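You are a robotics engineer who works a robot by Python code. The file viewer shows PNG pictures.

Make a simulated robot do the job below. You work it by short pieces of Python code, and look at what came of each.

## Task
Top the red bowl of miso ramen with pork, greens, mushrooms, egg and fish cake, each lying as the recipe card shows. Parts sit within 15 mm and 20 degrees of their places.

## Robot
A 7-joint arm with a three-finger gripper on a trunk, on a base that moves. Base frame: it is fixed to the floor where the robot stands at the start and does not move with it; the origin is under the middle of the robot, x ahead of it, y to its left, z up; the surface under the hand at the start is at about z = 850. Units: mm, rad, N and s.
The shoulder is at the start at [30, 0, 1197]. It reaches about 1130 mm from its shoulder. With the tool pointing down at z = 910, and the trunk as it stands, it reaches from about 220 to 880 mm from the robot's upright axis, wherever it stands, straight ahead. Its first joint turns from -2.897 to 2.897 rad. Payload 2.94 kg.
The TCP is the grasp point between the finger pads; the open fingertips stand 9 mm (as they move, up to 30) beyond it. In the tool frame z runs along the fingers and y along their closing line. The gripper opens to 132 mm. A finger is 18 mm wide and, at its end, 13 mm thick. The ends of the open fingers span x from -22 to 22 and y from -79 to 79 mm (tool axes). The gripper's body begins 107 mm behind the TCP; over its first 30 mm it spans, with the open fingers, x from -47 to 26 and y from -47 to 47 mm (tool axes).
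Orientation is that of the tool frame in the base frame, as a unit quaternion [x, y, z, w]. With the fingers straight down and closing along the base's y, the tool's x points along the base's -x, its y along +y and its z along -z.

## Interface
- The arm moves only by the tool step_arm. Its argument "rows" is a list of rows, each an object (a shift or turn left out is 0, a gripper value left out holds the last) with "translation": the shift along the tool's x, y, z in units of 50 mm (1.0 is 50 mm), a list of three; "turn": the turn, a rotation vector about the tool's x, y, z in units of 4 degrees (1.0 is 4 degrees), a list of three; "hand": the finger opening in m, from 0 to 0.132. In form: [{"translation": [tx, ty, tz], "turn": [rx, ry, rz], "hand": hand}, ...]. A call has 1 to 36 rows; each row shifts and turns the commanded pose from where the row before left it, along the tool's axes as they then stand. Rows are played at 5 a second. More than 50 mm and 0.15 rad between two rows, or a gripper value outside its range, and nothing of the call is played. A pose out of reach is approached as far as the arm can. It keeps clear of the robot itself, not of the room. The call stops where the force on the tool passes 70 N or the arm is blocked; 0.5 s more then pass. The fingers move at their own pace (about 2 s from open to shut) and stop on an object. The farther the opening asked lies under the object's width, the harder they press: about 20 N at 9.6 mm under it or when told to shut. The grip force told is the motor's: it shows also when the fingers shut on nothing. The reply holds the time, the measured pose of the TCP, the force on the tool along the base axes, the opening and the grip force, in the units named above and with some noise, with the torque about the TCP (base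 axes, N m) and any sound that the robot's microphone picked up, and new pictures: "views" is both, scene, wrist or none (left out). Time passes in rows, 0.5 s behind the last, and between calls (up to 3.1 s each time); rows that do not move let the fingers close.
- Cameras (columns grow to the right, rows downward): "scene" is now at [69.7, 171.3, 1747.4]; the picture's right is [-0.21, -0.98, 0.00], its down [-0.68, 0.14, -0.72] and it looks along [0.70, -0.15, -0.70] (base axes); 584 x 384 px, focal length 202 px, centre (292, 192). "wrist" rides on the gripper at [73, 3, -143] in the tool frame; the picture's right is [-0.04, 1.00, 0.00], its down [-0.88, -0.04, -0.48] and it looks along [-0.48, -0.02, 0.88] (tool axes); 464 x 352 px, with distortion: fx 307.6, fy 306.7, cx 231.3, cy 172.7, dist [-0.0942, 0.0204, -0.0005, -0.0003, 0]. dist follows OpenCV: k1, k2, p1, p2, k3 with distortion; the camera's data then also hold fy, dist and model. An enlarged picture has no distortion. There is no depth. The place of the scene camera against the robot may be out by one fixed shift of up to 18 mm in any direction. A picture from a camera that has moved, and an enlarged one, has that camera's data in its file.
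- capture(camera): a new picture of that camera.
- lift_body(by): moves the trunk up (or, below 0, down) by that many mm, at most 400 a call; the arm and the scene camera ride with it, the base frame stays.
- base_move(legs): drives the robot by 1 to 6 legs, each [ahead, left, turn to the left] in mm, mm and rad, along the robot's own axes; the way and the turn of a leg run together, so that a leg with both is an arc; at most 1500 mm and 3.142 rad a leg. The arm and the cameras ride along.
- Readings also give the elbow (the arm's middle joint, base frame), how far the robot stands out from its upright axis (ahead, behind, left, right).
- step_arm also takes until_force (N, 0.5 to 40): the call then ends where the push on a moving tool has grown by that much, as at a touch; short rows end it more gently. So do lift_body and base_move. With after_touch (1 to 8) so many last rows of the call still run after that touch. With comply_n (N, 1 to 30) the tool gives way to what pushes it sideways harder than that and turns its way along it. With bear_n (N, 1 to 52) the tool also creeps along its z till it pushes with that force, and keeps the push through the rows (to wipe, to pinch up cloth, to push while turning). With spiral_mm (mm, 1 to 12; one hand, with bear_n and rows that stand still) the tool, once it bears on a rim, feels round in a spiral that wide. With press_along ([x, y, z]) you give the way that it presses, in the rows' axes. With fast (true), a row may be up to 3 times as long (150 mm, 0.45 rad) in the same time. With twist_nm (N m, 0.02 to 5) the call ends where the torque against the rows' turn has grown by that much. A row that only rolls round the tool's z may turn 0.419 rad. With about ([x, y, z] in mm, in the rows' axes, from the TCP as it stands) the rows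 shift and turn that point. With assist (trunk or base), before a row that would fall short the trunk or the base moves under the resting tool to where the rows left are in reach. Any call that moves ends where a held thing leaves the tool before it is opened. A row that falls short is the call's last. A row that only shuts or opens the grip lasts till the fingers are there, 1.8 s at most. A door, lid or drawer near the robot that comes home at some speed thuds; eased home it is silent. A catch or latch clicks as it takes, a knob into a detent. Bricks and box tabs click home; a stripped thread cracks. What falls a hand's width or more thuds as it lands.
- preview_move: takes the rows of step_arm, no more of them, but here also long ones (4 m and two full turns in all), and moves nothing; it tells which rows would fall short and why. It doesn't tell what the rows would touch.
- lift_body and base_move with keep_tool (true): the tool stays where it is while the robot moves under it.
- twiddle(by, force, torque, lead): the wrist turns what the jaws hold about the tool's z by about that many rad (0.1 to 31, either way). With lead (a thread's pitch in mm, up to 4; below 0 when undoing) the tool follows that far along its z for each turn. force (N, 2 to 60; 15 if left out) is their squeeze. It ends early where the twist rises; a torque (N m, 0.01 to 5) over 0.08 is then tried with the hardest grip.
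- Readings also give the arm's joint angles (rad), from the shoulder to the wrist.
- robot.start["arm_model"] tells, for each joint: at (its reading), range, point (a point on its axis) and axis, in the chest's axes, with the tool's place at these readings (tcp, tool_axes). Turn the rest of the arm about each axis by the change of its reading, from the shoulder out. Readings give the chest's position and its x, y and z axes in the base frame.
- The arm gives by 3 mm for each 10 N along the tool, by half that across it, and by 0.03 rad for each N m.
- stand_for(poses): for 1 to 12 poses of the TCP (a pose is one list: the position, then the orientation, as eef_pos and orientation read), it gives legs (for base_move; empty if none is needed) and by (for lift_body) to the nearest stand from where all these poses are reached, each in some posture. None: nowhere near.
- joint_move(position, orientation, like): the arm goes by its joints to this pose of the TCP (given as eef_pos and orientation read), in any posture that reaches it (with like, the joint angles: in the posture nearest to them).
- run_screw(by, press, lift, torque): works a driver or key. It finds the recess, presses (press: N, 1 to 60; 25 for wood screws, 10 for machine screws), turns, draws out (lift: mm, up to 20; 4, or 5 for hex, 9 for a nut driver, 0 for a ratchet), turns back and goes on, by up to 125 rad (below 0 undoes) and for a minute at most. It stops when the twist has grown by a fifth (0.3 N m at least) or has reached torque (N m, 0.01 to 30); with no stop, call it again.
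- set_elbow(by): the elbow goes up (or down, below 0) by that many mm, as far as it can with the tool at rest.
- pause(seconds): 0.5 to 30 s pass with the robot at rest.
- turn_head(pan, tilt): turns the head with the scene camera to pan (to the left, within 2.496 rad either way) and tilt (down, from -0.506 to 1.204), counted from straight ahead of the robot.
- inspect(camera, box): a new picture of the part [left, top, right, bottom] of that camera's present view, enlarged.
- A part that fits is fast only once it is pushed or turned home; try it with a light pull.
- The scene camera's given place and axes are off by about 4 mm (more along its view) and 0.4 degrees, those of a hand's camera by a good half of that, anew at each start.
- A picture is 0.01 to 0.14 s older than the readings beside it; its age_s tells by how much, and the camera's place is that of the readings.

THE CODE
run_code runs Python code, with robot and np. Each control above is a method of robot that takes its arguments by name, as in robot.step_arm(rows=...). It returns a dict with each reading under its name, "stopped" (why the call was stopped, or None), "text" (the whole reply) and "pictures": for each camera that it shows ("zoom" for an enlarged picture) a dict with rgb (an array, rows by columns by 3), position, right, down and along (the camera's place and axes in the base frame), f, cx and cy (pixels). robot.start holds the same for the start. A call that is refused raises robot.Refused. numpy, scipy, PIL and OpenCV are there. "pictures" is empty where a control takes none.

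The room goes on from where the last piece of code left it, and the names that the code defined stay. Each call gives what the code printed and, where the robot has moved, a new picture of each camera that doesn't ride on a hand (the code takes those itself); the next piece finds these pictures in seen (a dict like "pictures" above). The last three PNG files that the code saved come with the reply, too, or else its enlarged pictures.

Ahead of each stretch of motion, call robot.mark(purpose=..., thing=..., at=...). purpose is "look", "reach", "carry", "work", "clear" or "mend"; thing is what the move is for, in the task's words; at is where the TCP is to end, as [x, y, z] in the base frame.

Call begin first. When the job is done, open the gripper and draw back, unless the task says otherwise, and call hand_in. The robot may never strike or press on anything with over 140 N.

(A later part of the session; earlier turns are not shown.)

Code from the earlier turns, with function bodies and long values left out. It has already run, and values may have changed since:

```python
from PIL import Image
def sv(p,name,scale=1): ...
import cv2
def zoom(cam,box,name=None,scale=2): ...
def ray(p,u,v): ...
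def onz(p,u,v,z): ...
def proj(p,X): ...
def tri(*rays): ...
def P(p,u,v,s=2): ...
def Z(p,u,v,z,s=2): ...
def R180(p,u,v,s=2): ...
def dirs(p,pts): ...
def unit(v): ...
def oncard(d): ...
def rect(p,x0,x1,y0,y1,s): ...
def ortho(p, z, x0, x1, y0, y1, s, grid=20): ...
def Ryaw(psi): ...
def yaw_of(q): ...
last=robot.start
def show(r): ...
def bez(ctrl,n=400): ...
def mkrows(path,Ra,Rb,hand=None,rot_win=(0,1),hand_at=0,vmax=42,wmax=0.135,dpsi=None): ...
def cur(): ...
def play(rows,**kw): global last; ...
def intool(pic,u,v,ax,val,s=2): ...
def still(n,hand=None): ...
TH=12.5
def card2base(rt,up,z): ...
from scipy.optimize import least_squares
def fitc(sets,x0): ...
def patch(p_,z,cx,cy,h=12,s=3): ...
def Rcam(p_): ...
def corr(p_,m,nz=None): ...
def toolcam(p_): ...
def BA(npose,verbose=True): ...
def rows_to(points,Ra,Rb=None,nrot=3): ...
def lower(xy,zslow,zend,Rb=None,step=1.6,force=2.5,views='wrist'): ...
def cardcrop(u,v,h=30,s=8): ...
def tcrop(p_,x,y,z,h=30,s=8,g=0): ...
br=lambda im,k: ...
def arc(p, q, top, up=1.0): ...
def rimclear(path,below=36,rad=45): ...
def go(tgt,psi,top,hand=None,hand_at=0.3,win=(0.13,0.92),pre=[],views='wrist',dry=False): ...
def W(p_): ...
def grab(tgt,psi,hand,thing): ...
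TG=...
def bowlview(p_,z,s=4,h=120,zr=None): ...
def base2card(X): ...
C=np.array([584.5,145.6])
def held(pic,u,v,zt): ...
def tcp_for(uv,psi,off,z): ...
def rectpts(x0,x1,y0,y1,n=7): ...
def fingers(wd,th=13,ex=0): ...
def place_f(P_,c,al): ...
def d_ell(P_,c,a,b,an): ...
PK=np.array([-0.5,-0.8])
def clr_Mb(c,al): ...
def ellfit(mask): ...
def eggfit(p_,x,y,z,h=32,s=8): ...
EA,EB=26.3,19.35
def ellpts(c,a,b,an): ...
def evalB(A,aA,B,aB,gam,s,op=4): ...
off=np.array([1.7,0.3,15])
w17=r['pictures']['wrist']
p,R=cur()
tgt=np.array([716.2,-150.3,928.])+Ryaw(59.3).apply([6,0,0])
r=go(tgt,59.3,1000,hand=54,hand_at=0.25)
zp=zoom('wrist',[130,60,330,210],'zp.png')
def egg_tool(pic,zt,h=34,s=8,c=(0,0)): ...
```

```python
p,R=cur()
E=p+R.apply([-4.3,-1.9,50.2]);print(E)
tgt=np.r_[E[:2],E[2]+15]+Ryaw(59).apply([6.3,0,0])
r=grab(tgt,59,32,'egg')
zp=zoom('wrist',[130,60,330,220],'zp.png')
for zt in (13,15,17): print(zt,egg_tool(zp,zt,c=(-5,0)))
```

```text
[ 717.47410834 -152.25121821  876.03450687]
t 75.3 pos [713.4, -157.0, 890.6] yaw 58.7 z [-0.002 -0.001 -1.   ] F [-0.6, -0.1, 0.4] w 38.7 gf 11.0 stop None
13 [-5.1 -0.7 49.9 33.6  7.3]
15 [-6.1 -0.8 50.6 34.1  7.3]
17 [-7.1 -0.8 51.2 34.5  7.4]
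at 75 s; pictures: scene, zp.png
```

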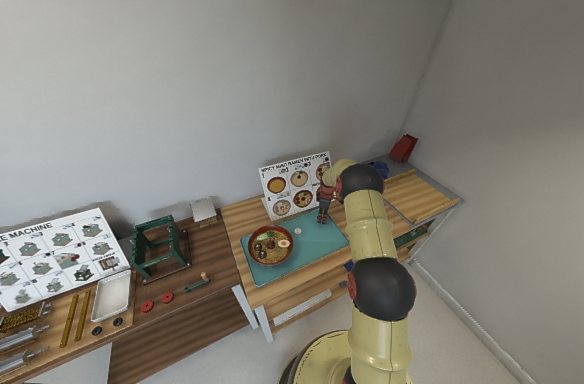

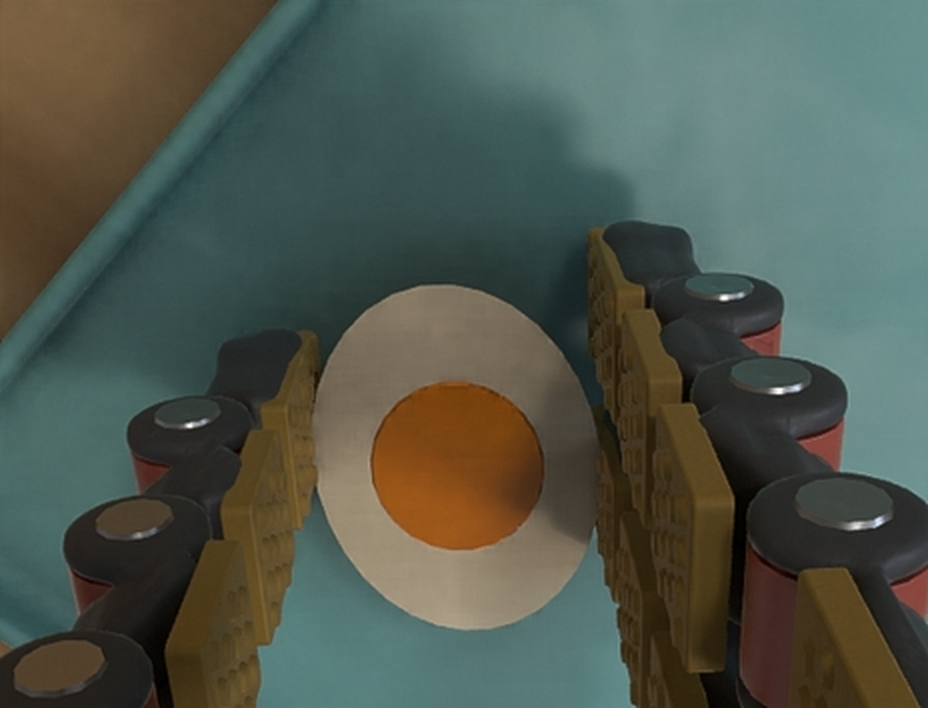

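```python
off=held(zp,458,468,15);print(off)
A1=np.array([55.5,-26.7]);B1=np.array([18.6,-58.0])
print(evalB(A1,-27,B1,-73,7.5,6))
psi=-73+270-7.5-167.5
tgt=tcp_for(B1,psi,off,976);print(psi)
robot.mark(purpose='carry',thing='egg',at=tgt.tolist())
r=go(tgt,psi,1008,win=(0.15,0.95))
w20=r['pictures']['wrist']; Image.fromarray(bowlview(W(w20),931)).save('bv.png')
zp=zoom('wrist',[130,60,330,220],'zp.png')
print(base2card(last['eef_pos']),base2card(tgt),egg_tool(zp,15,c=(-5,0)))
```

```text
[-5.83710711  0.33553446 15.        ]
[ 3.1  5.4 20.3 22.7  7.2]
22.0
11 rim clearance 30 every row is in reach
t 78.6 pos [525.5, 112.0, 974.2] yaw 22.4 z [ 0.001 -0.006 -1.   ] F [0.5, -0.1, -0.7] w 38.7 gf 11.1 stop None
[ 20.03360862 -64.87383545] [ 19.89433336 -63.70167554] [-10.2  -3.8  64.7  41.6 -25.5]
at 79 s; pictures: scene, bv.png, zp.png
```

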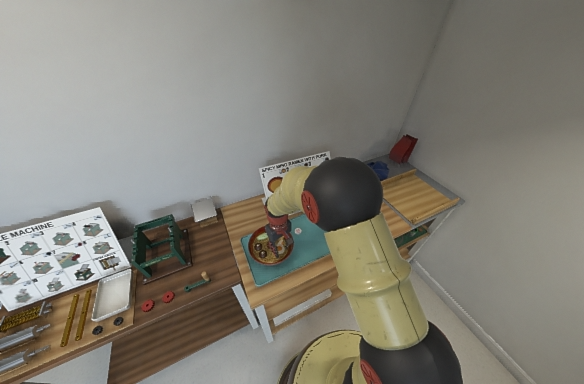

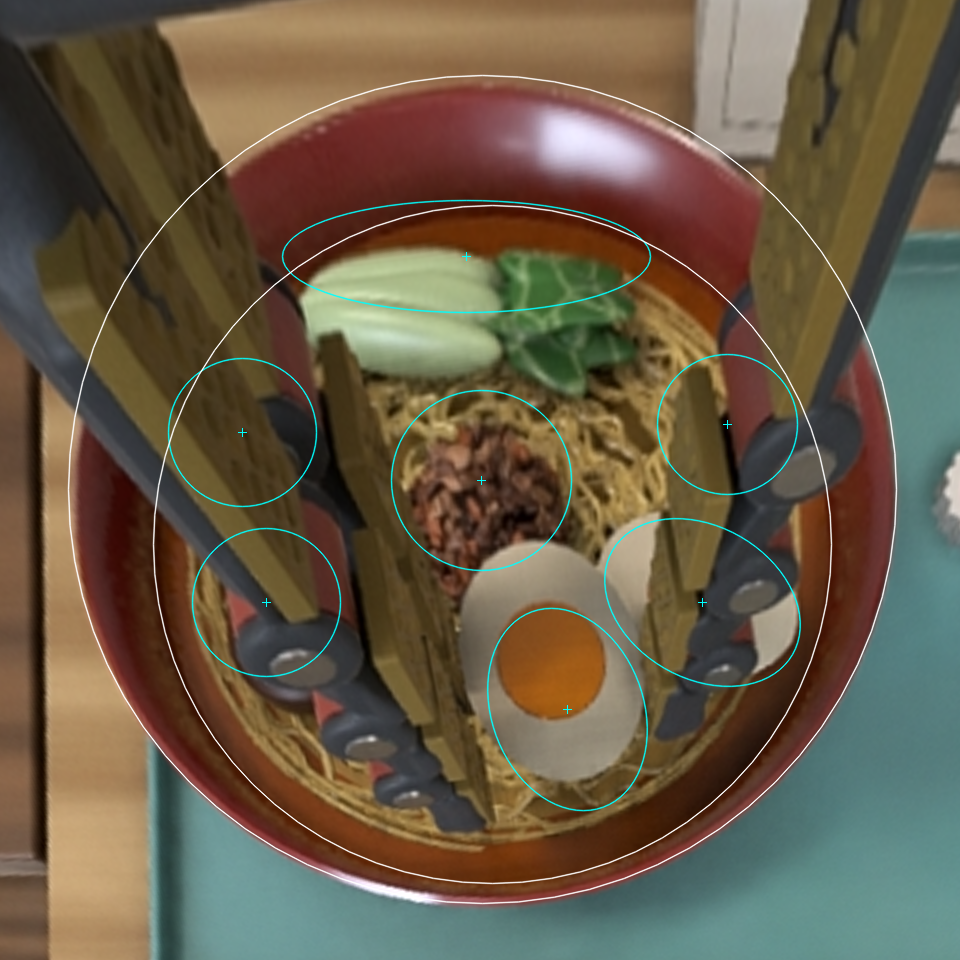

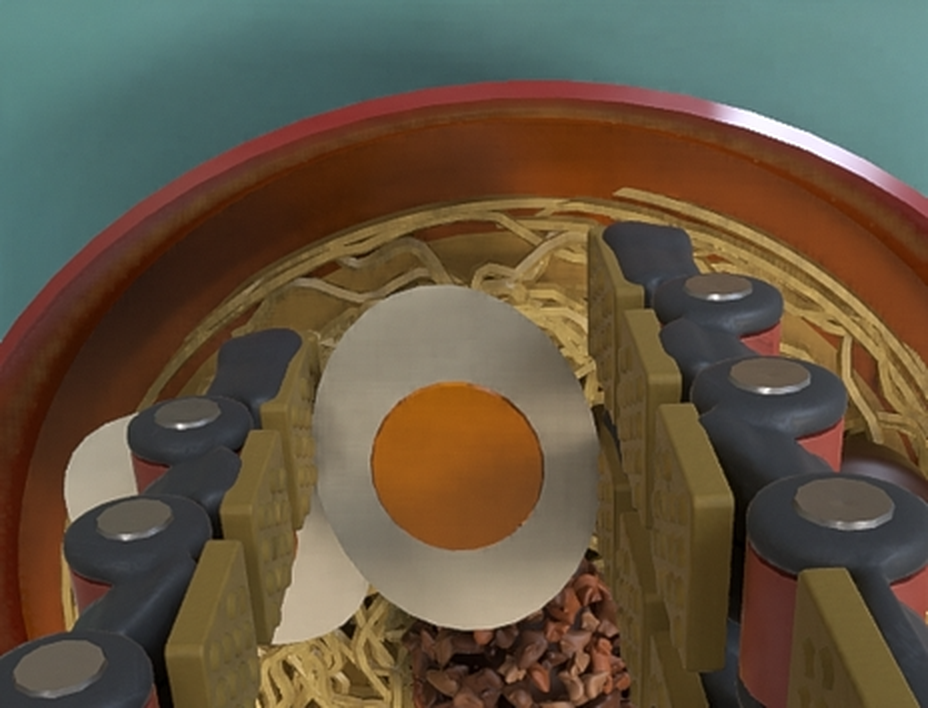

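```python
op=[(136,413),(100,425),(72,455),(63,490),(68,525),(275,643),(310,641),(345,622),(366,597)]
for z in (929,931,933):
    Q=np.array([base2card(Z(W(zp),u,v,z)) for u,v in op])
    s=least_squares(lambda x:d_ell(Q,x[:2],26.1,19.2,x[2]),[55,-27,-27]);print(z,s.x.round(1),np.abs(s.fun).max().round(2))
    p,R=cur();c=base2card(p+R.apply([0,0,p[2]-z]))
    T=place_f(fingers(43),c,22.4+167.5);print(c,d_ell(T,s.x[:2],EA,EB,s.x[2]).min(),np.linalg.norm(T,axis=1).max())
print([np.linalg.norm(base2card(Z(W(zp),u,v,928))).round(1) for u,v in ((520,80),(100,232),(850,160),(520,97))])
```

```text
929 [ 54.8 -27.  -27.1] 0.85
[ 20.3047353 -64.8800529] 3.1576114211767234 93.01228192080114
931 [ 54.4 -28.3 -26.1] 0.5
[ 20.29273855 -64.87977779] 1.8390346182071222 93.01328593240964
933 [ 53.9 -29.6 -24.9] 0.32
[ 20.28074179 -64.87950268] 0.5137097320306054 93.01429148130654
[np.float64(105.9), np.float64(105.7), np.float64(104.9), np.float64(103.6)]
at 79 s; pictures: none, as the robot has not moved
```

```python
tgt=card2base(18.6,-64.8,946.5)
robot.mark(purpose='carry',thing='egg',at=tgt.tolist())
r=lower(tgt[:2],953,939,Rb=Ryaw(21));go.psi=21
w21=r['pictures']['wrist']; Image.fromarray(bowlview(W(w21),931)).save('bv.png')
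zb=zoom('scene',[240,210,300,272],'zb.png',1.5)
```

```text
t 81.5 pos [525.6, 112.9, 947.6] yaw 20.9 z [ 0.  0. -1.] F [0.8, 1.0, -0.1] w 38.7 gf 10.8 stop stopped in row 12: the force on the tool changed by as much as was asked; the commanded pose now lies on the row's line, as far along as the tool got
at 82 s; pictures: scene, bv.png, zb.png
```

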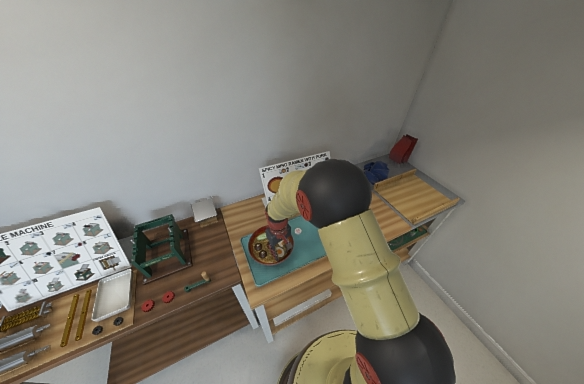

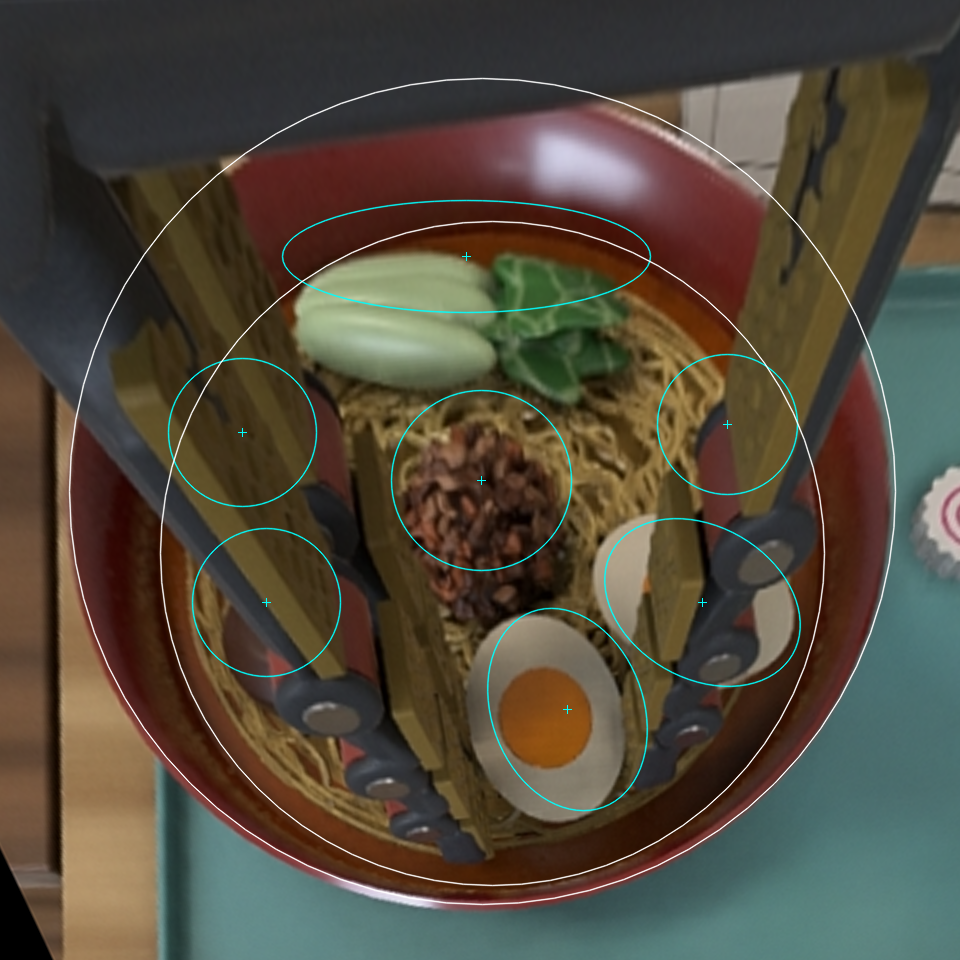

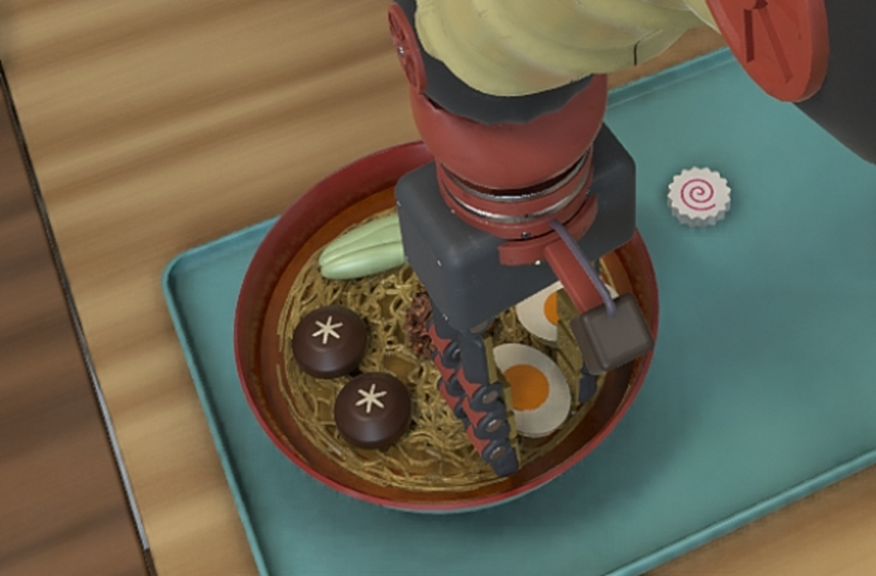

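```python
A1=np.array([55,-27.2])
def d_box(P_,c,hx,hy):
    q=np.abs(P_-c)-[hx,hy];return np.linalg.norm(np.maximum(q,0),axis=1)+np.minimum(q.max(1),0)
def clr_F(c,al):
    T=place_f(fingers(39.5),c,al);K=place_f(fingers(39.5,19.7,1),c,al)
    return np.array([96.4-np.linalg.norm(T,axis=1).max(),d_ell(T,PK,22.5,22.5,0).min(),d_ell(K,PK,22.5,22.5,0).min()+2,d_ell(T,A1,EA,EB,-27).min(),d_box(T,np.array([-4,56]),45,18).min(),d_ell(ellpts(c,17.6,17.6,0),A1,EA,EB,-27).min()])
for al in list(range(-20,80,10))+list(range(130,260,10)):
    best=max(((clr_F(np.array([61.7+dx,13.9+dy]),al).min()-0.3*np.hypot(dx,dy),float(dx),float(dy)) for dx in np.arange(-6,6.1,1) for dy in np.arange(-6,6.1,1) if np.hypot(dx,dy)<=6))
    print(al,'psi',al-167.5,best[1:],clr_F(np.array([61.7+best[1],13.9+best[2]]),al).round(1))
print(last['joint angles'])
```

```text
-20 psi -187.5 (-5.0, 0.0) [-1.4  6.6  4.6 -1.   4.4  3.1]
-10 psi -177.5 (-5.0, -1.0) [-0.8  3.1 -0.7  2.9 10.5  2.2]
0 psi -167.5 (-3.0, -3.0) [-0.8  4.1 -0.7  7.8 18.1  0.5]
10 psi -157.5 (-3.0, -2.0) [ 0.8  5.3  0.6  6.8 20.7  1.5]
20 psi -147.5 (-4.0, 1.0) [ 0.2  4.8  0.2  6.2 21.4  4.3]
30 psi -137.5 (-4.0, 0.0) [-1.3  3.6 -1.1  0.8 22.8  3.3]
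40 psi -127.5 (-5.0, 3.0) [-1.8  4.1  0.1 -1.6 16.7  6.1]
50 psi -117.5 (-3.0, 5.0) [-4.7  8.8  6.  -5.4 13.5  8.4]
60 psi -107.5 (0.0, 5.0) [-7.3 15.8 14.6 -7.4 11.5  9. ]
70 psi -97.5 (0.0, 5.0) [-6.2 20.8 21.2 -6.6  6.8  9. ]
130 psi -37.5 (3.0, -2.0) [ 3.5 13.6 14.6  3.   3.6  3. ]
140 psi -27.5 (2.0, -2.0) [1.8 7.7 7.5 6.8 2.  2.7]
150 psi -17.5 (1.0, -1.0) [ 0.7  3.8  1.6 10.5 -0.2  3.4]
160 psi -7.5 (2.0, -1.0) [-1.7  3.7 -0.4  7.1 -1.6  3.7]
170 psi 2.5 (0.0, -3.0) [-0.1  4.  -0.7  1.1 -0.3  1.2]
180 psi 12.5 (-2.0, 1.0) [0.9 5.  0.3 0.7 1.1 4.7]
190 psi 22.5 (-3.0, 5.0) [1.  6.5 1.8 0.7 0.9 8.4]
200 psi 32.5 (-3.0, 5.0) [ 1.3  7.2  2.5 -3.3  5.2  8.4]
210 psi 42.5 (-3.0, 5.0) [ 0.8  5.9  1.2 -8.5  9.9  8.4]
220 psi 52.5 (0.0, 6.0) [ -2.2   5.8   1.  -12.2  13.9  10. ]
230 psi 62.5 (3.0, 5.0) [ -3.8   6.2   2.1 -10.7  20.1   9.7]
240 psi 72.5 (3.0, 5.0) [-2.2  7.4  5.2 -7.3 25.2  9.7]
250 psi 82.5 (3.0, 5.0) [ 0.  11.  11.1 -5.6 22.   9.7]
[-0.223, 0.208, 0.613, 1.73, -0.002, 0.588, -0.14]
at 82 s; pictures: none, as the robot has not moved
```

```python
for al in range(100,142,4):
    best=max(((clr_F(np.array([61.7+dx,13.9+dy]),al).min()-0.2*np.hypot(dx,dy),float(dx),float(dy)) for dx in np.arange(-5,5.1,.5) for dy in np.arange(-5,5.1,.5) if np.hypot(dx,dy)<=5))
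    print(al,'psi',al-167.5,best[1:],clr_F(np.array([61.7+best[1],13.9+best[2]]),al).round(1),clr_F(np.array([62.5,13.5]),al).round(1))
```

```text
100 psi -67.5 (2.0, 4.5) [-0.1 29.9 31.  -6.3 -4.7  9. ] [  3.6  25.8  26.9 -11.2  -3.9   3.9]
104 psi -63.5 (3.5, 3.5) [ 0.7 28.4 29.5 -5.4 -5.1  8.4] [  5.2  23.9  25.  -10.2  -2.7   3.9]
108 psi -59.5 (3.5, 3.5) [ 2.4 26.6 27.6 -4.  -4.   8.4] [ 6.8 22.1 23.1 -8.8 -1.7  3.9]
112 psi -55.5 (4.0, 3.0) [ 4.  24.9 25.9 -2.4 -2.4  8.1] [ 8.6 20.3 21.3 -7.1 -1.   3.9]
116 psi -51.5 (4.5, 2.0) [ 6.1 23.1 24.1 -0.9 -0.8  7.3] [10.5 18.7 19.7 -5.2 -0.6  3.9]
120 psi -47.5 (4.5, 0.5) [ 5.5 20.9 21.9  0.2  0.3  5.9] [ 9.1 17.2 18.2 -3.2 -0.4  3.9]
124 psi -43.5 (4.5, -0.5) [ 4.  18.7 19.7  1.8  1.7  4.9] [ 7.7 15.7 16.7 -1.  -0.1  3.9]
128 psi -39.5 (4.0, -2.0) [ 3.1 15.5 16.5  2.7  3.1  3.3] [ 6.4 14.  15.   1.2  1.2  3.9]
132 psi -35.5 (2.0, -1.0) [ 3.9 12.4 13.4  3.9  3.4  3.7] [ 5.2 11.9 12.9  3.4  2.6  3.9]
136 psi -31.5 (2.5, 0.5) [ 2.4 11.5 12.4  7.3  2.4  5.3] [ 4.   9.7 10.6  5.4  0.7  3.9]
140 psi -27.5 (2.0, -2.0) [1.8 7.7 7.5 6.8 2.  2.7] [3.  7.6 8.  7.2 0.4 3.9]
at 82 s; pictures: none, as the robot has not moved
```

```python
p,R=cur()
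robot.mark(purpose='clear',thing='egg',at=p.tolist())
r=play(still(1,43.5))
tgt=np.array([667.5,-6.6,922.])
robot.mark(purpose='reach',thing='fish cake',at=tgt.tolist())
p,R=cur()
p1=p+[0,0,20]
path=np.vstack([np.linspace(p,p1,20)[:-1],arc(p1,tgt,1003)])
rows=mkrows(path,R,Ryaw(148),hand=50,hand_at=0.25,rot_win=(0.14,0.93),dpsi=148-yaw_of(last['orientation']),vmax=30,wmax=0.142)
pv=robot.preview_move(rows=rows)['text'];print(len(rows),rimclear(path),pv)
assert 'every row' in pv
r=play(rows,views='wrist');go.psi=148
zb=zoom('scene',[240,210,300,272],'zb.png',1.5)
zp=zoom('wrist',[130,60,330,210],'zp.png')
Image.fromarray(tcrop(W(zp),667,-7,864,g=10)).save('cmp.png')
```

```text
t 82.4 pos [526.1, 113.0, 947.6] yaw 20.9 z [-0.002 -0.002 -1.   ] F [-0.8, -0.7, -1.0] w 43.3 gf 0.0 stop None
20 26.51199470652955 every row is in reach
t 86.8 pos [668.2, -5.3, 921.2] yaw 147.8 z [ 0.001  0.004 -1.   ] F [0.0, -0.2, 0.8] w 49.9 gf 0.1 stop None
at 87 s; pictures: scene, zb.png, zp.png, cmp.png
```

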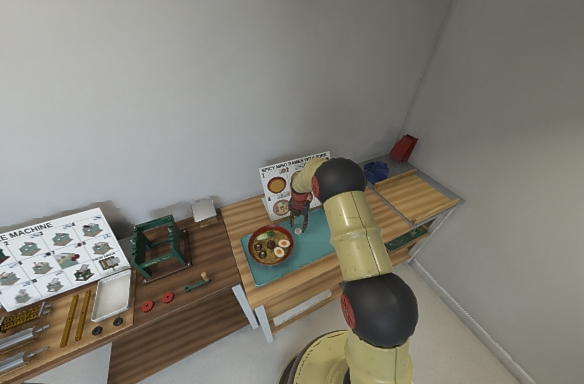

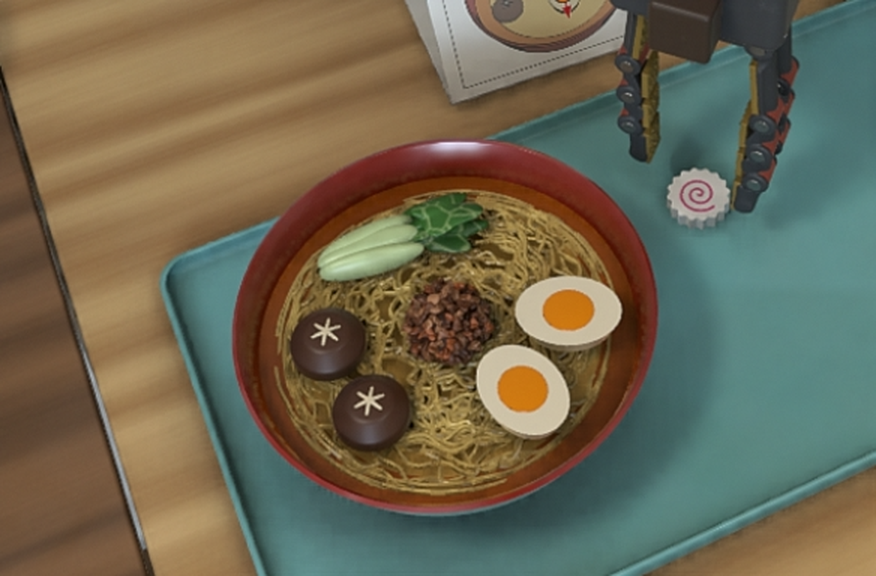

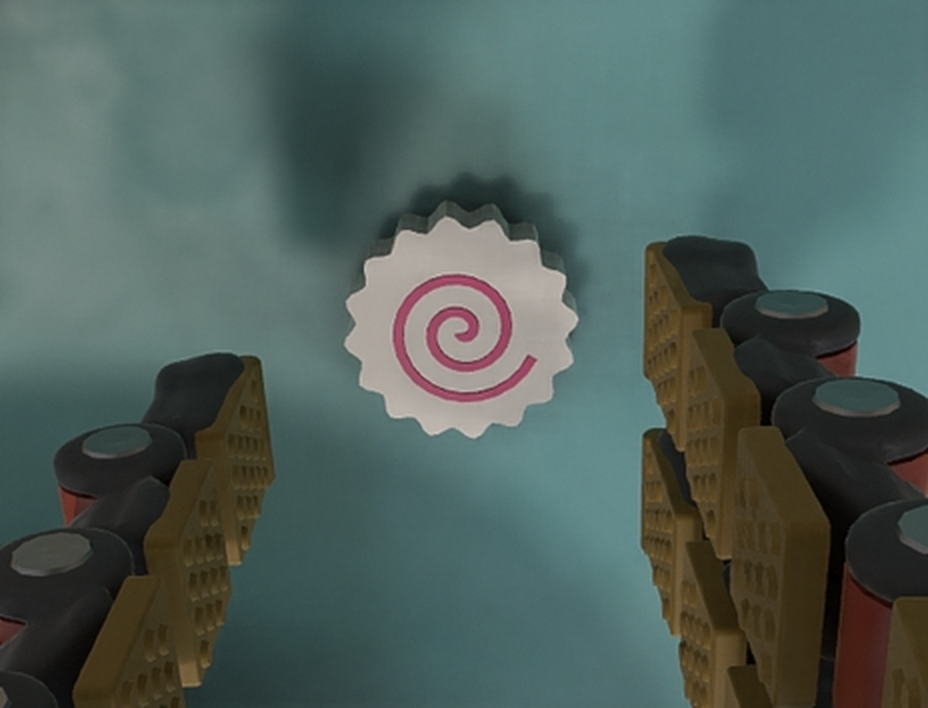

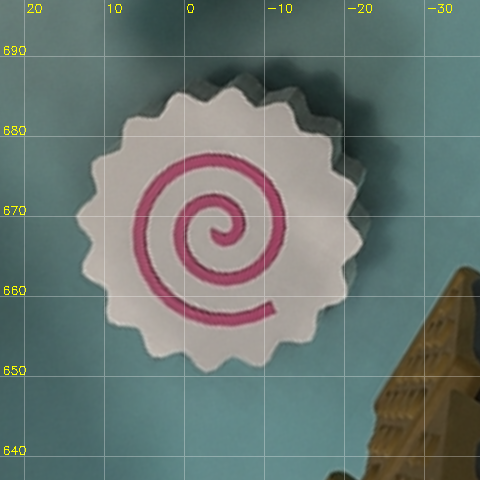

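```python
r=grab([668.8,-5.0,885.5],148,29,'fish cake')
zp=zoom('wrist',[130,60,330,210],'zp.png')
```

```text
t 89.2 pos [669.2, -7.1, 885.7] yaw 148.0 z [-0.001 -0.002 -1.   ] F [-1.0, -0.8, -0.1] w 33.4 gf 7.5 stop None
at 89 s; pictures: scene, zp.png
```

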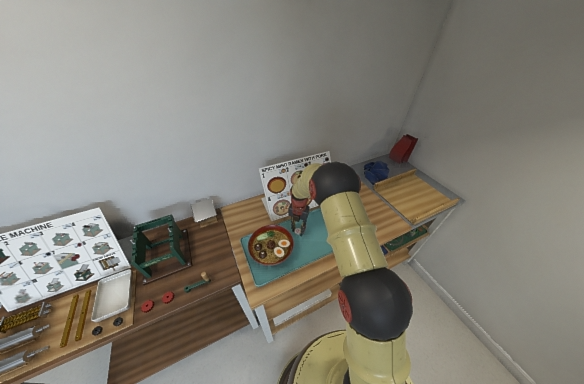

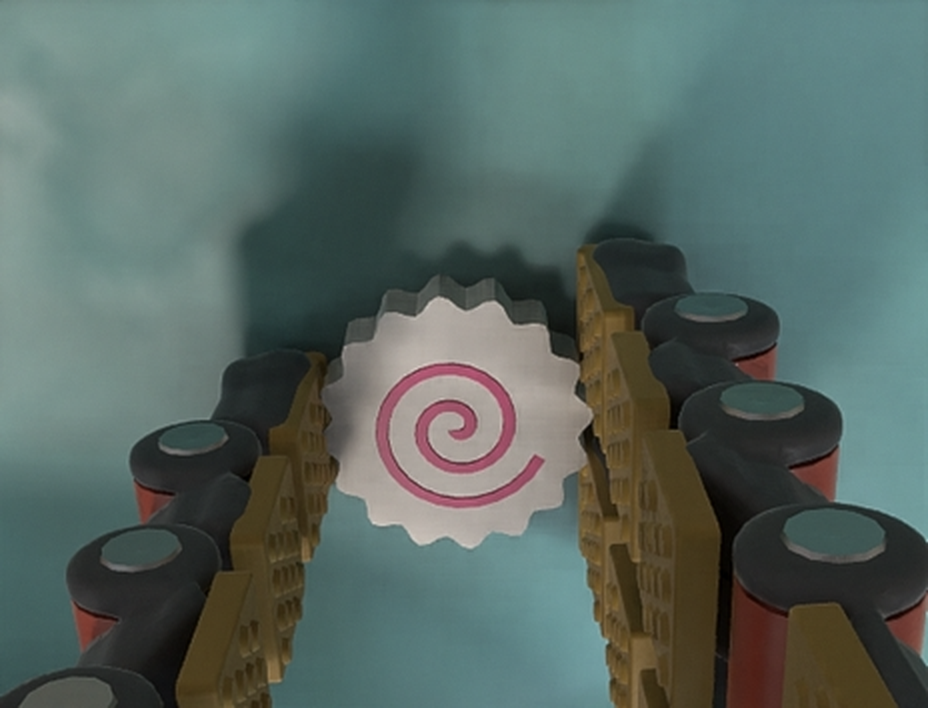

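```python
off=(held(zp,442,296,20.5)+held(zp,469,548,20.5))/2;print(off)
tgt=tcp_for((63.3,13.2),-35.5,off,974)
robot.mark(purpose='carry',thing='fish cake',at=tgt.tolist())
r=go(tgt,-35.5,1000,win=(0.1,0.93))
w22=r['pictures']['wrist']; Image.fromarray(bowlview(W(w22),931)).save('bv.png');Image.fromarray(bowlview(W(w22),917)).save('bv2.png')
zp=zoom('wrist',[100,30,360,220],'zp.png')
print(base2card(last['eef_pos']),base2card(tgt))
```

```text
[ 1.34161446  0.4085214  20.5       ]
25 rim clearance 26 every row is in reach
t 94.8 pos [610.7, 87.9, 975.1] yaw -35.3 z [-0.002  0.001 -1.   ] F [0.0, 0.9, 0.2] w 33.4 gf 7.4 stop None
[62.0029975  13.09038966] [64.57036801 13.79412473]
at 95 s; pictures: scene, bv.png, bv2.png, zp.png
```

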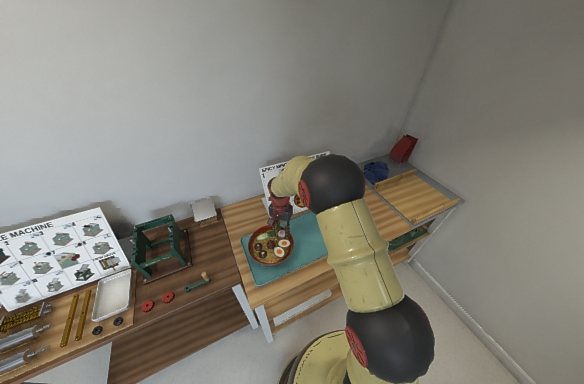

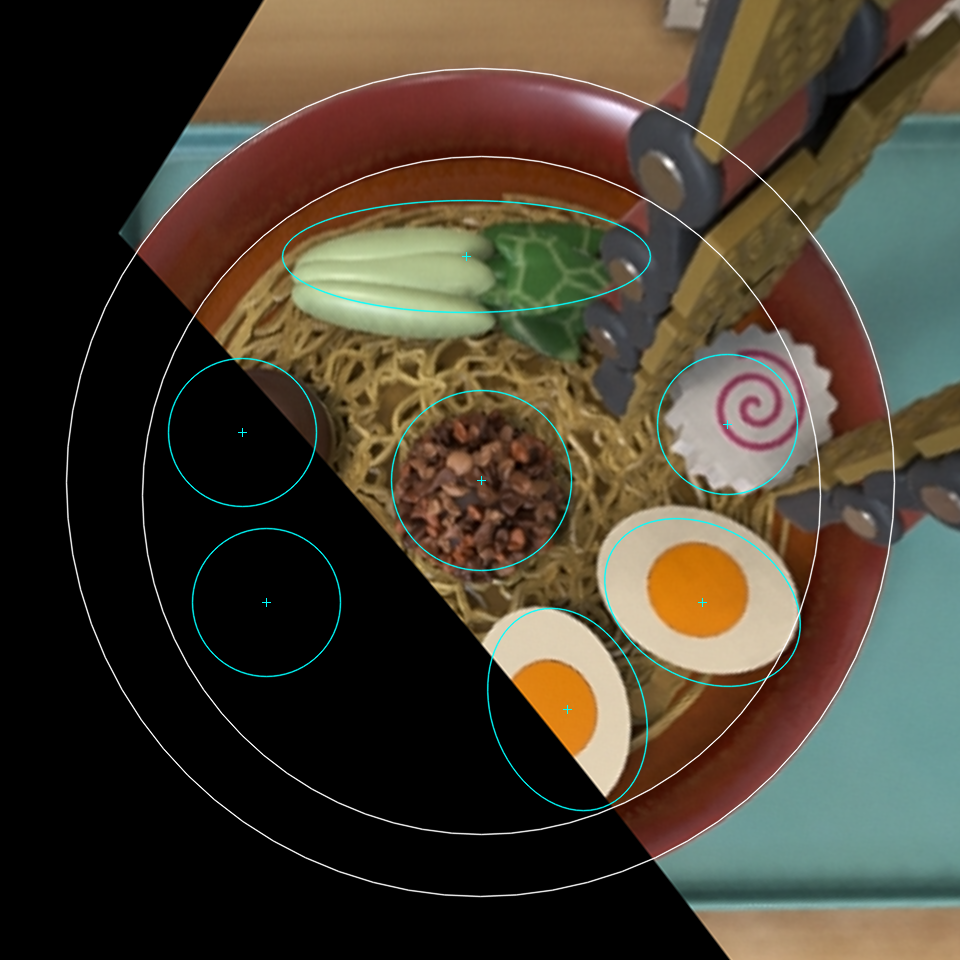

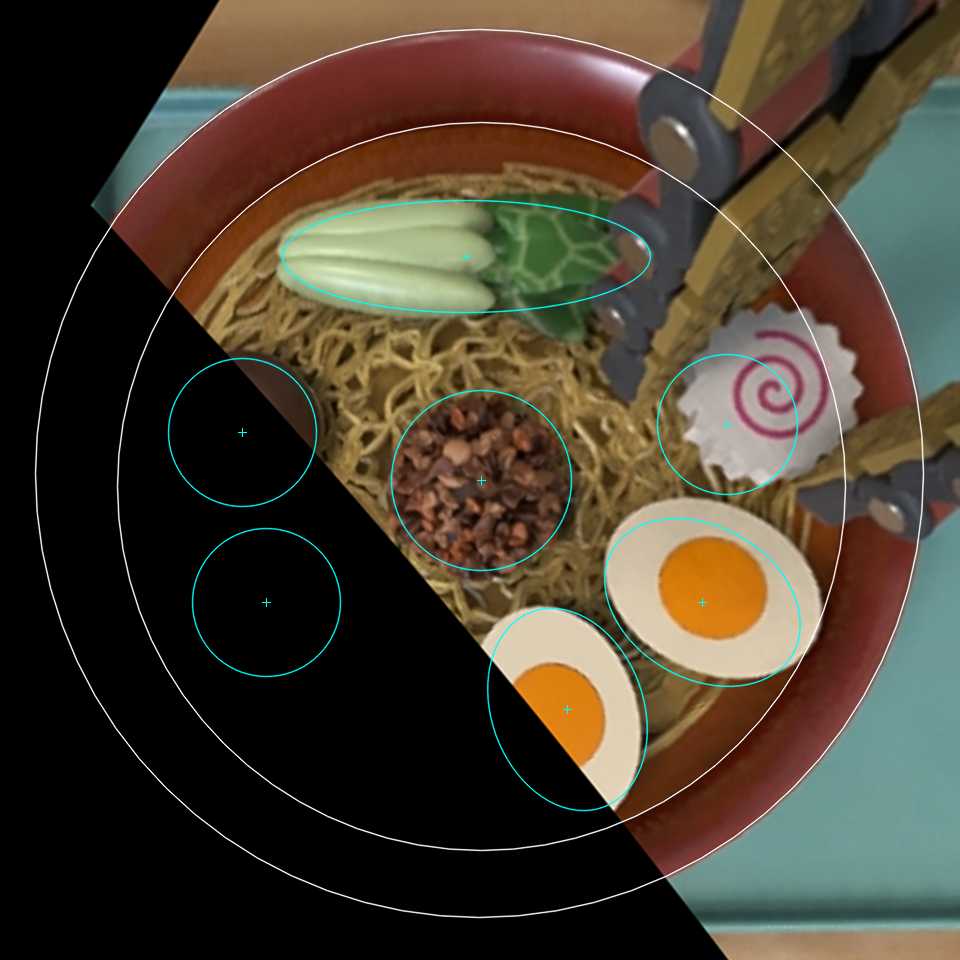

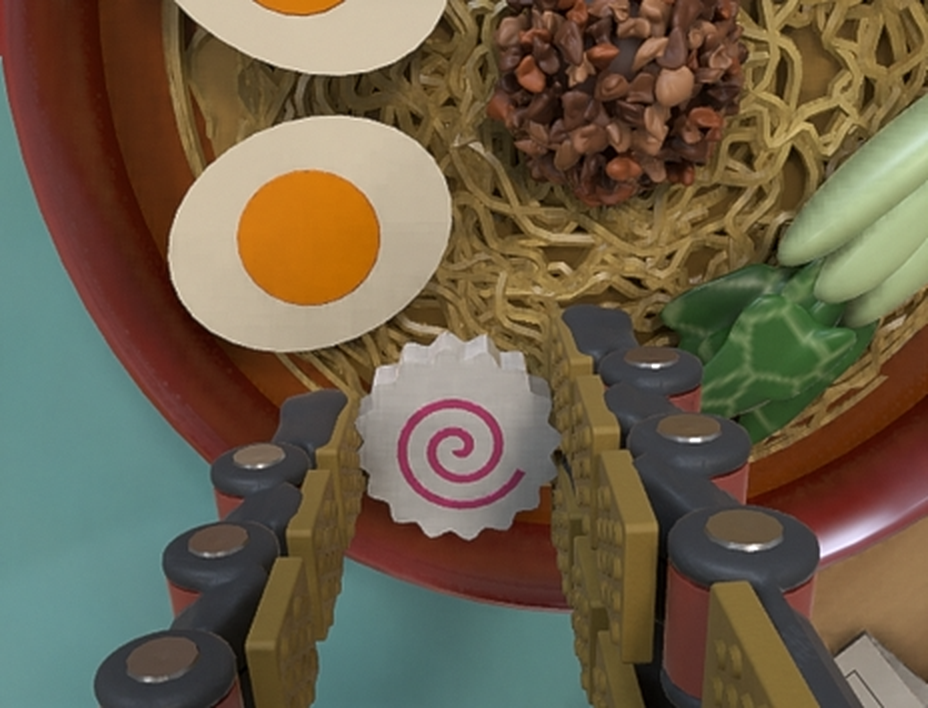

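```python
A1=np.array([54.6,-27.4]);print(clr_F(np.array([63.2,13.3]),132))
tgt=card2base(63.2,13.3,941.5)
robot.mark(purpose='carry',thing='fish cake',at=tgt.tolist())
r=lower(tgt[:2],948,934)
w23=r['pictures']['wrist']; Image.fromarray(bowlview(W(w23),921)).save('bv.png')
```

```text
[ 4.46074634 12.27832458 13.28113031  4.24359343  3.03852939  4.24651855]
t 97.8 pos [612.0, 86.5, 940.1] yaw -35.3 z [-0.002  0.001 -1.   ] F [0.6, -0.6, 0.3] w 33.4 gf 8.3 stop stopped in row 13: the force on the tool changed by as much as was asked; the commanded pose now lies on the row's line, as far along as the tool got
at 98 s; pictures: scene, bv.png
```

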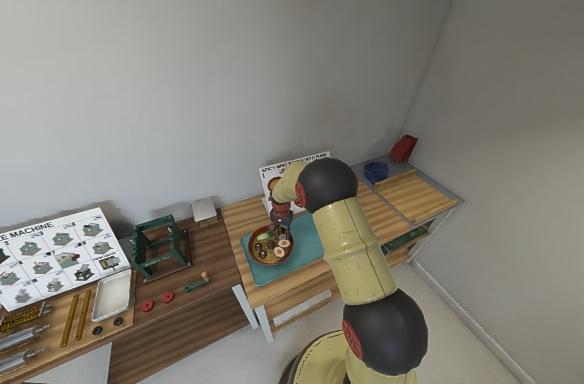

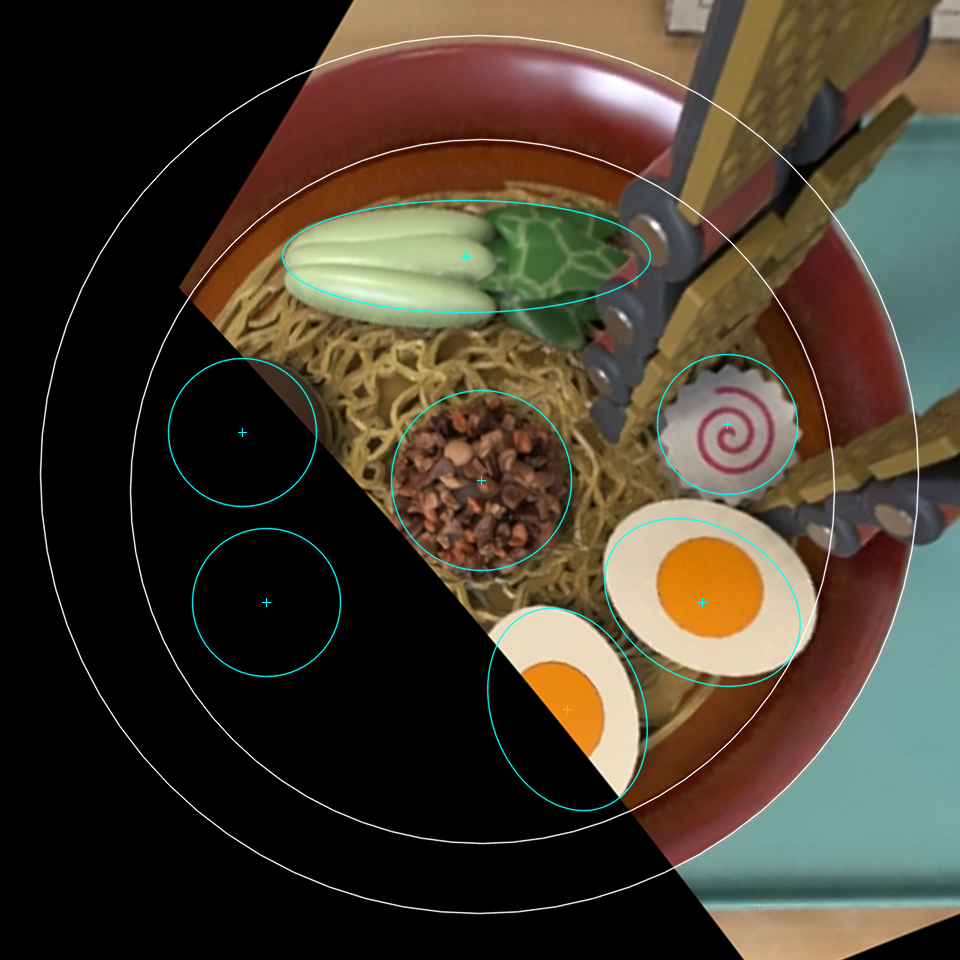

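```python
p,R=cur()
tgt=np.array([515,120,1130.])
robot.mark(purpose='clear',thing='fish cake',at=tgt.tolist())
p1=p+[0,0,45]
path=np.vstack([np.linspace(p,p1,20)[:-1],bez([p1,p1+[0,0,90],tgt])])
rows=still(1,39)+still(1)+mkrows(path,R,R,hand=132,hand_at=0.35,vmax=30)
print(robot.preview_move(rows=rows)['text'])
r=play(rows,views='wrist');print(r['text'][-300:])
sv(r['pictures']['wrist'],'w1.png',2)
uv=proj(r['pictures']['wrist'],np.r_[C,920]);print(uv)
zq=zoom('wrist',[int(uv[0]-105),int(max(0,uv[1]-100)),int(uv[0]+105),int(uv[1]+100)])
zb=zoom('scene',[240,210,300,272],'zb.png',1.5)
Image.fromarray(bowlview(W(zq),926)).save('bv.png')
```

```text
every row is in reach
t 100.9 pos [511.5, 120.1, 1130.3] yaw -35.0 z [-0.003 -0.001 -1.   ] F [0.1, 0.4, 0.3] w 131.8 gf 0.0 stop None
e tool's z of: [2.094, -3.84]
trunk travel left (down, up): [-261.0, 279.0]
robot x, y, heading: [0.3, 2.3, -0.001]
stands out: [578.0, 270.0, 277.0, 270.0]
chest position: [3.2, 1.9, 1195.0]
chest axes: [[1.0, 0.0, -0.0034], [0.0, 1.0, -0.0016], [0.0034, 0.0016, 1.0]]
head pan, tilt: [-0.206, 0.77]
[285.0763954  117.13402936]
at 101 s; pictures: scene, w1.png, zb.png, bv.png
```

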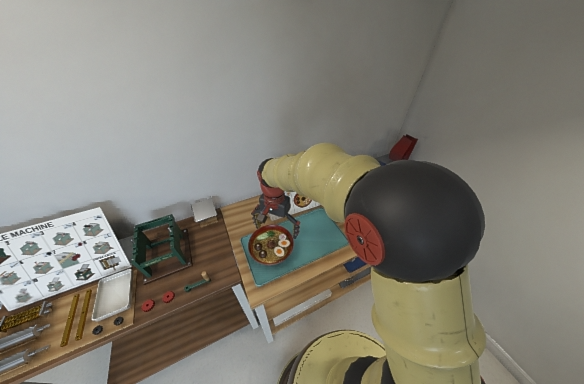

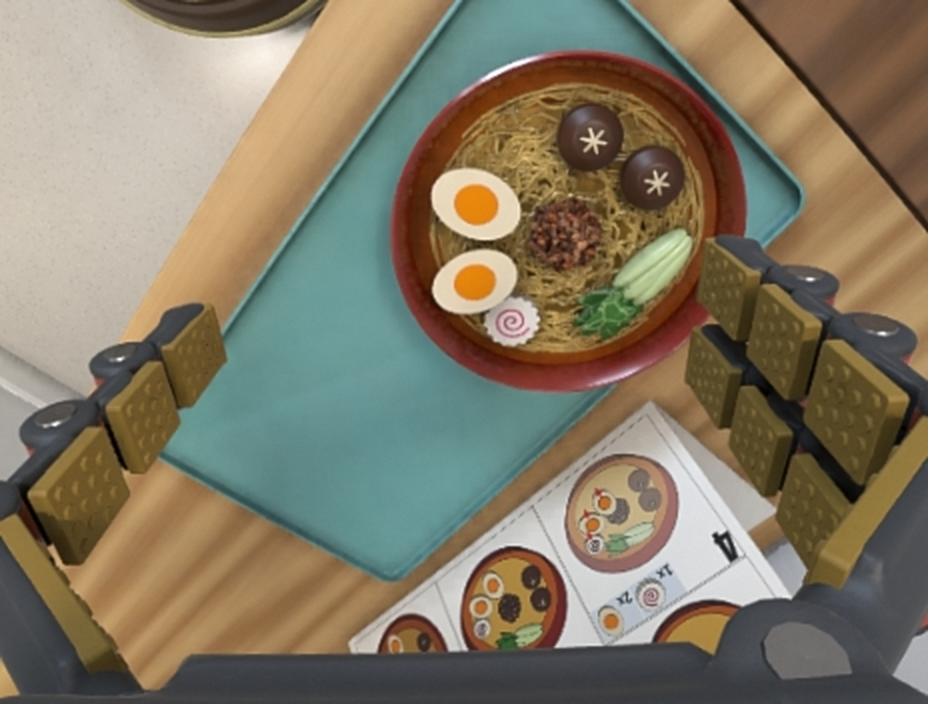

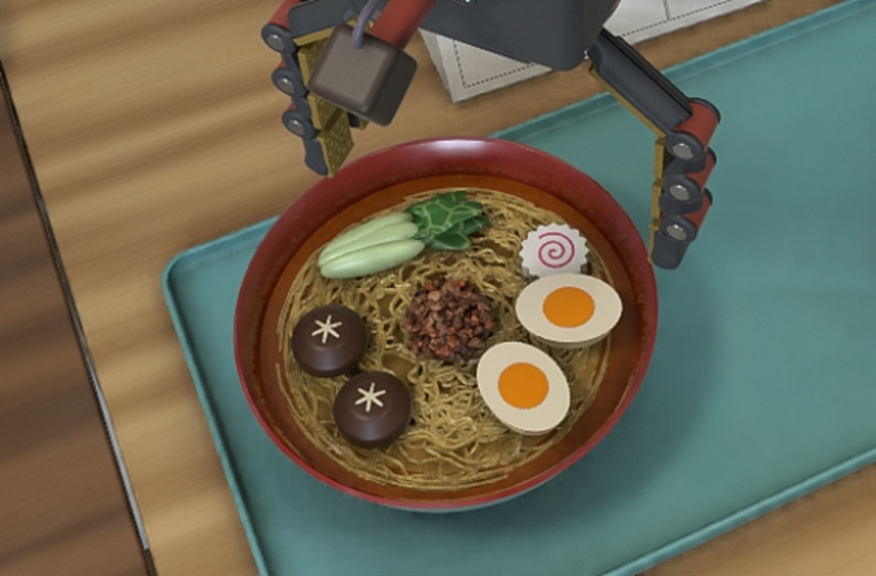

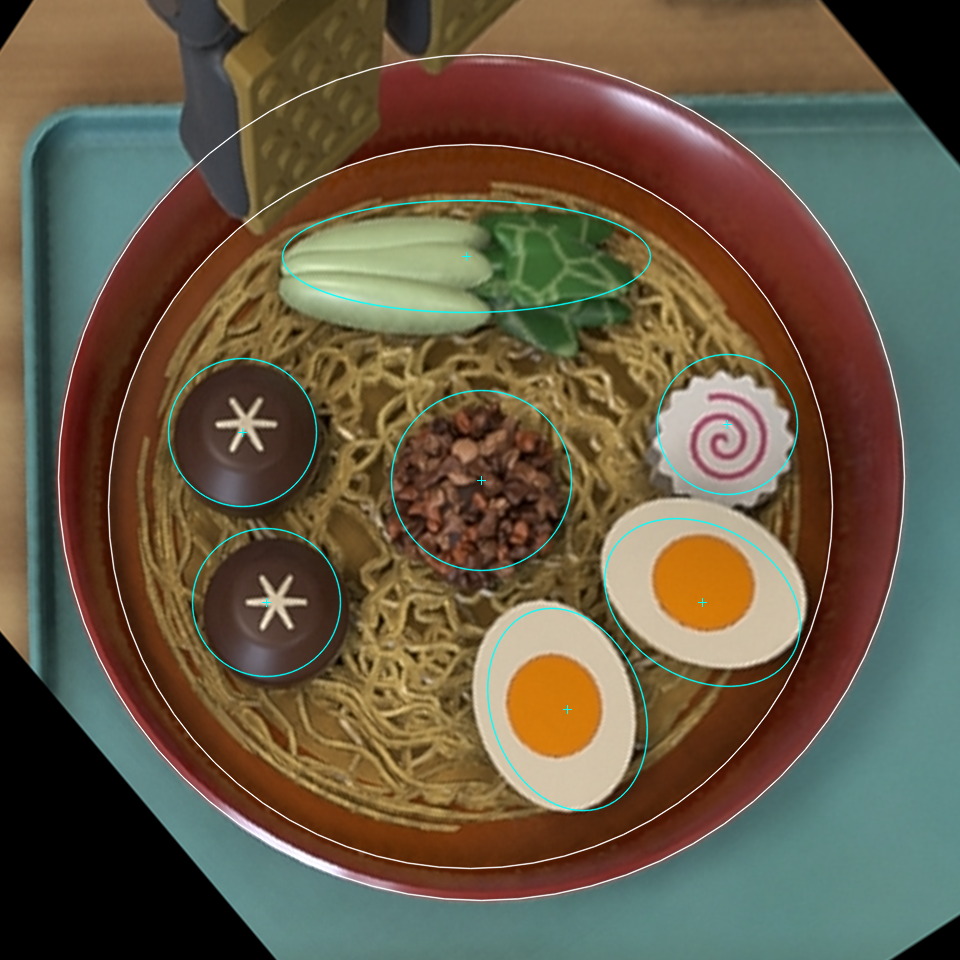

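```python
o=W(zq)['position']
def fromview(u,v,z):
    X=card2base(u/4-120,120-v/4,926);return base2card(o+(X-o)*(z-o[2])/(926-o[2]))
for k,(u,v,z) in {'pork':(476,494,921),'Ma':(246,424,926),'Mb':(277,602,926),'fish':(725,441,920),'A':(703,582,931),'B':(554,705,931),'greens':(458,276,918)}.items():
    c=fromview(u,v,z);print(k,c.round(1),'err %.1f'%np.linalg.norm(c-TG[k][:2]))
for k in 'AB':
    X=card2base(*fromview(*{'A':(703,582),'B':(554,705)}[k],931),931)
    im=tcrop(W(zq),X[0],X[1],931,30,8).astype(int);m=(im[...,0]>185)&(im[...,2]>140)&(im[...,0]-im[...,2]>22)
    m=cv2.morphologyEx(m.astype('uint8'),cv2.MORPH_OPEN,np.ones((9,9)))
    e=ellfit(m);print(k,round(e[2]/8,1),round(e[3]/8,1),'angle err %.1f'%(e[4]-TH-TG[k][4]))
```

```text
pork [-0.3 -1.8] err 1.9
Ma [-58.5  14. ] err 2.3
Mb [-50.8 -30.5] err 2.8
fish [63.2 12. ] err 2.4
A [ 54.2 -26.9] err 3.8
B [ 17.5 -57.2] err 4.3
greens [-4.5 55. ] err 1.3
A 52.3 38.3 angle err 3.8
B 52.4 38.4 angle err -3.9
at 101 s; pictures: none, as the robot has not moved
```

Request:
hand_in()

```text
Handed in.
```

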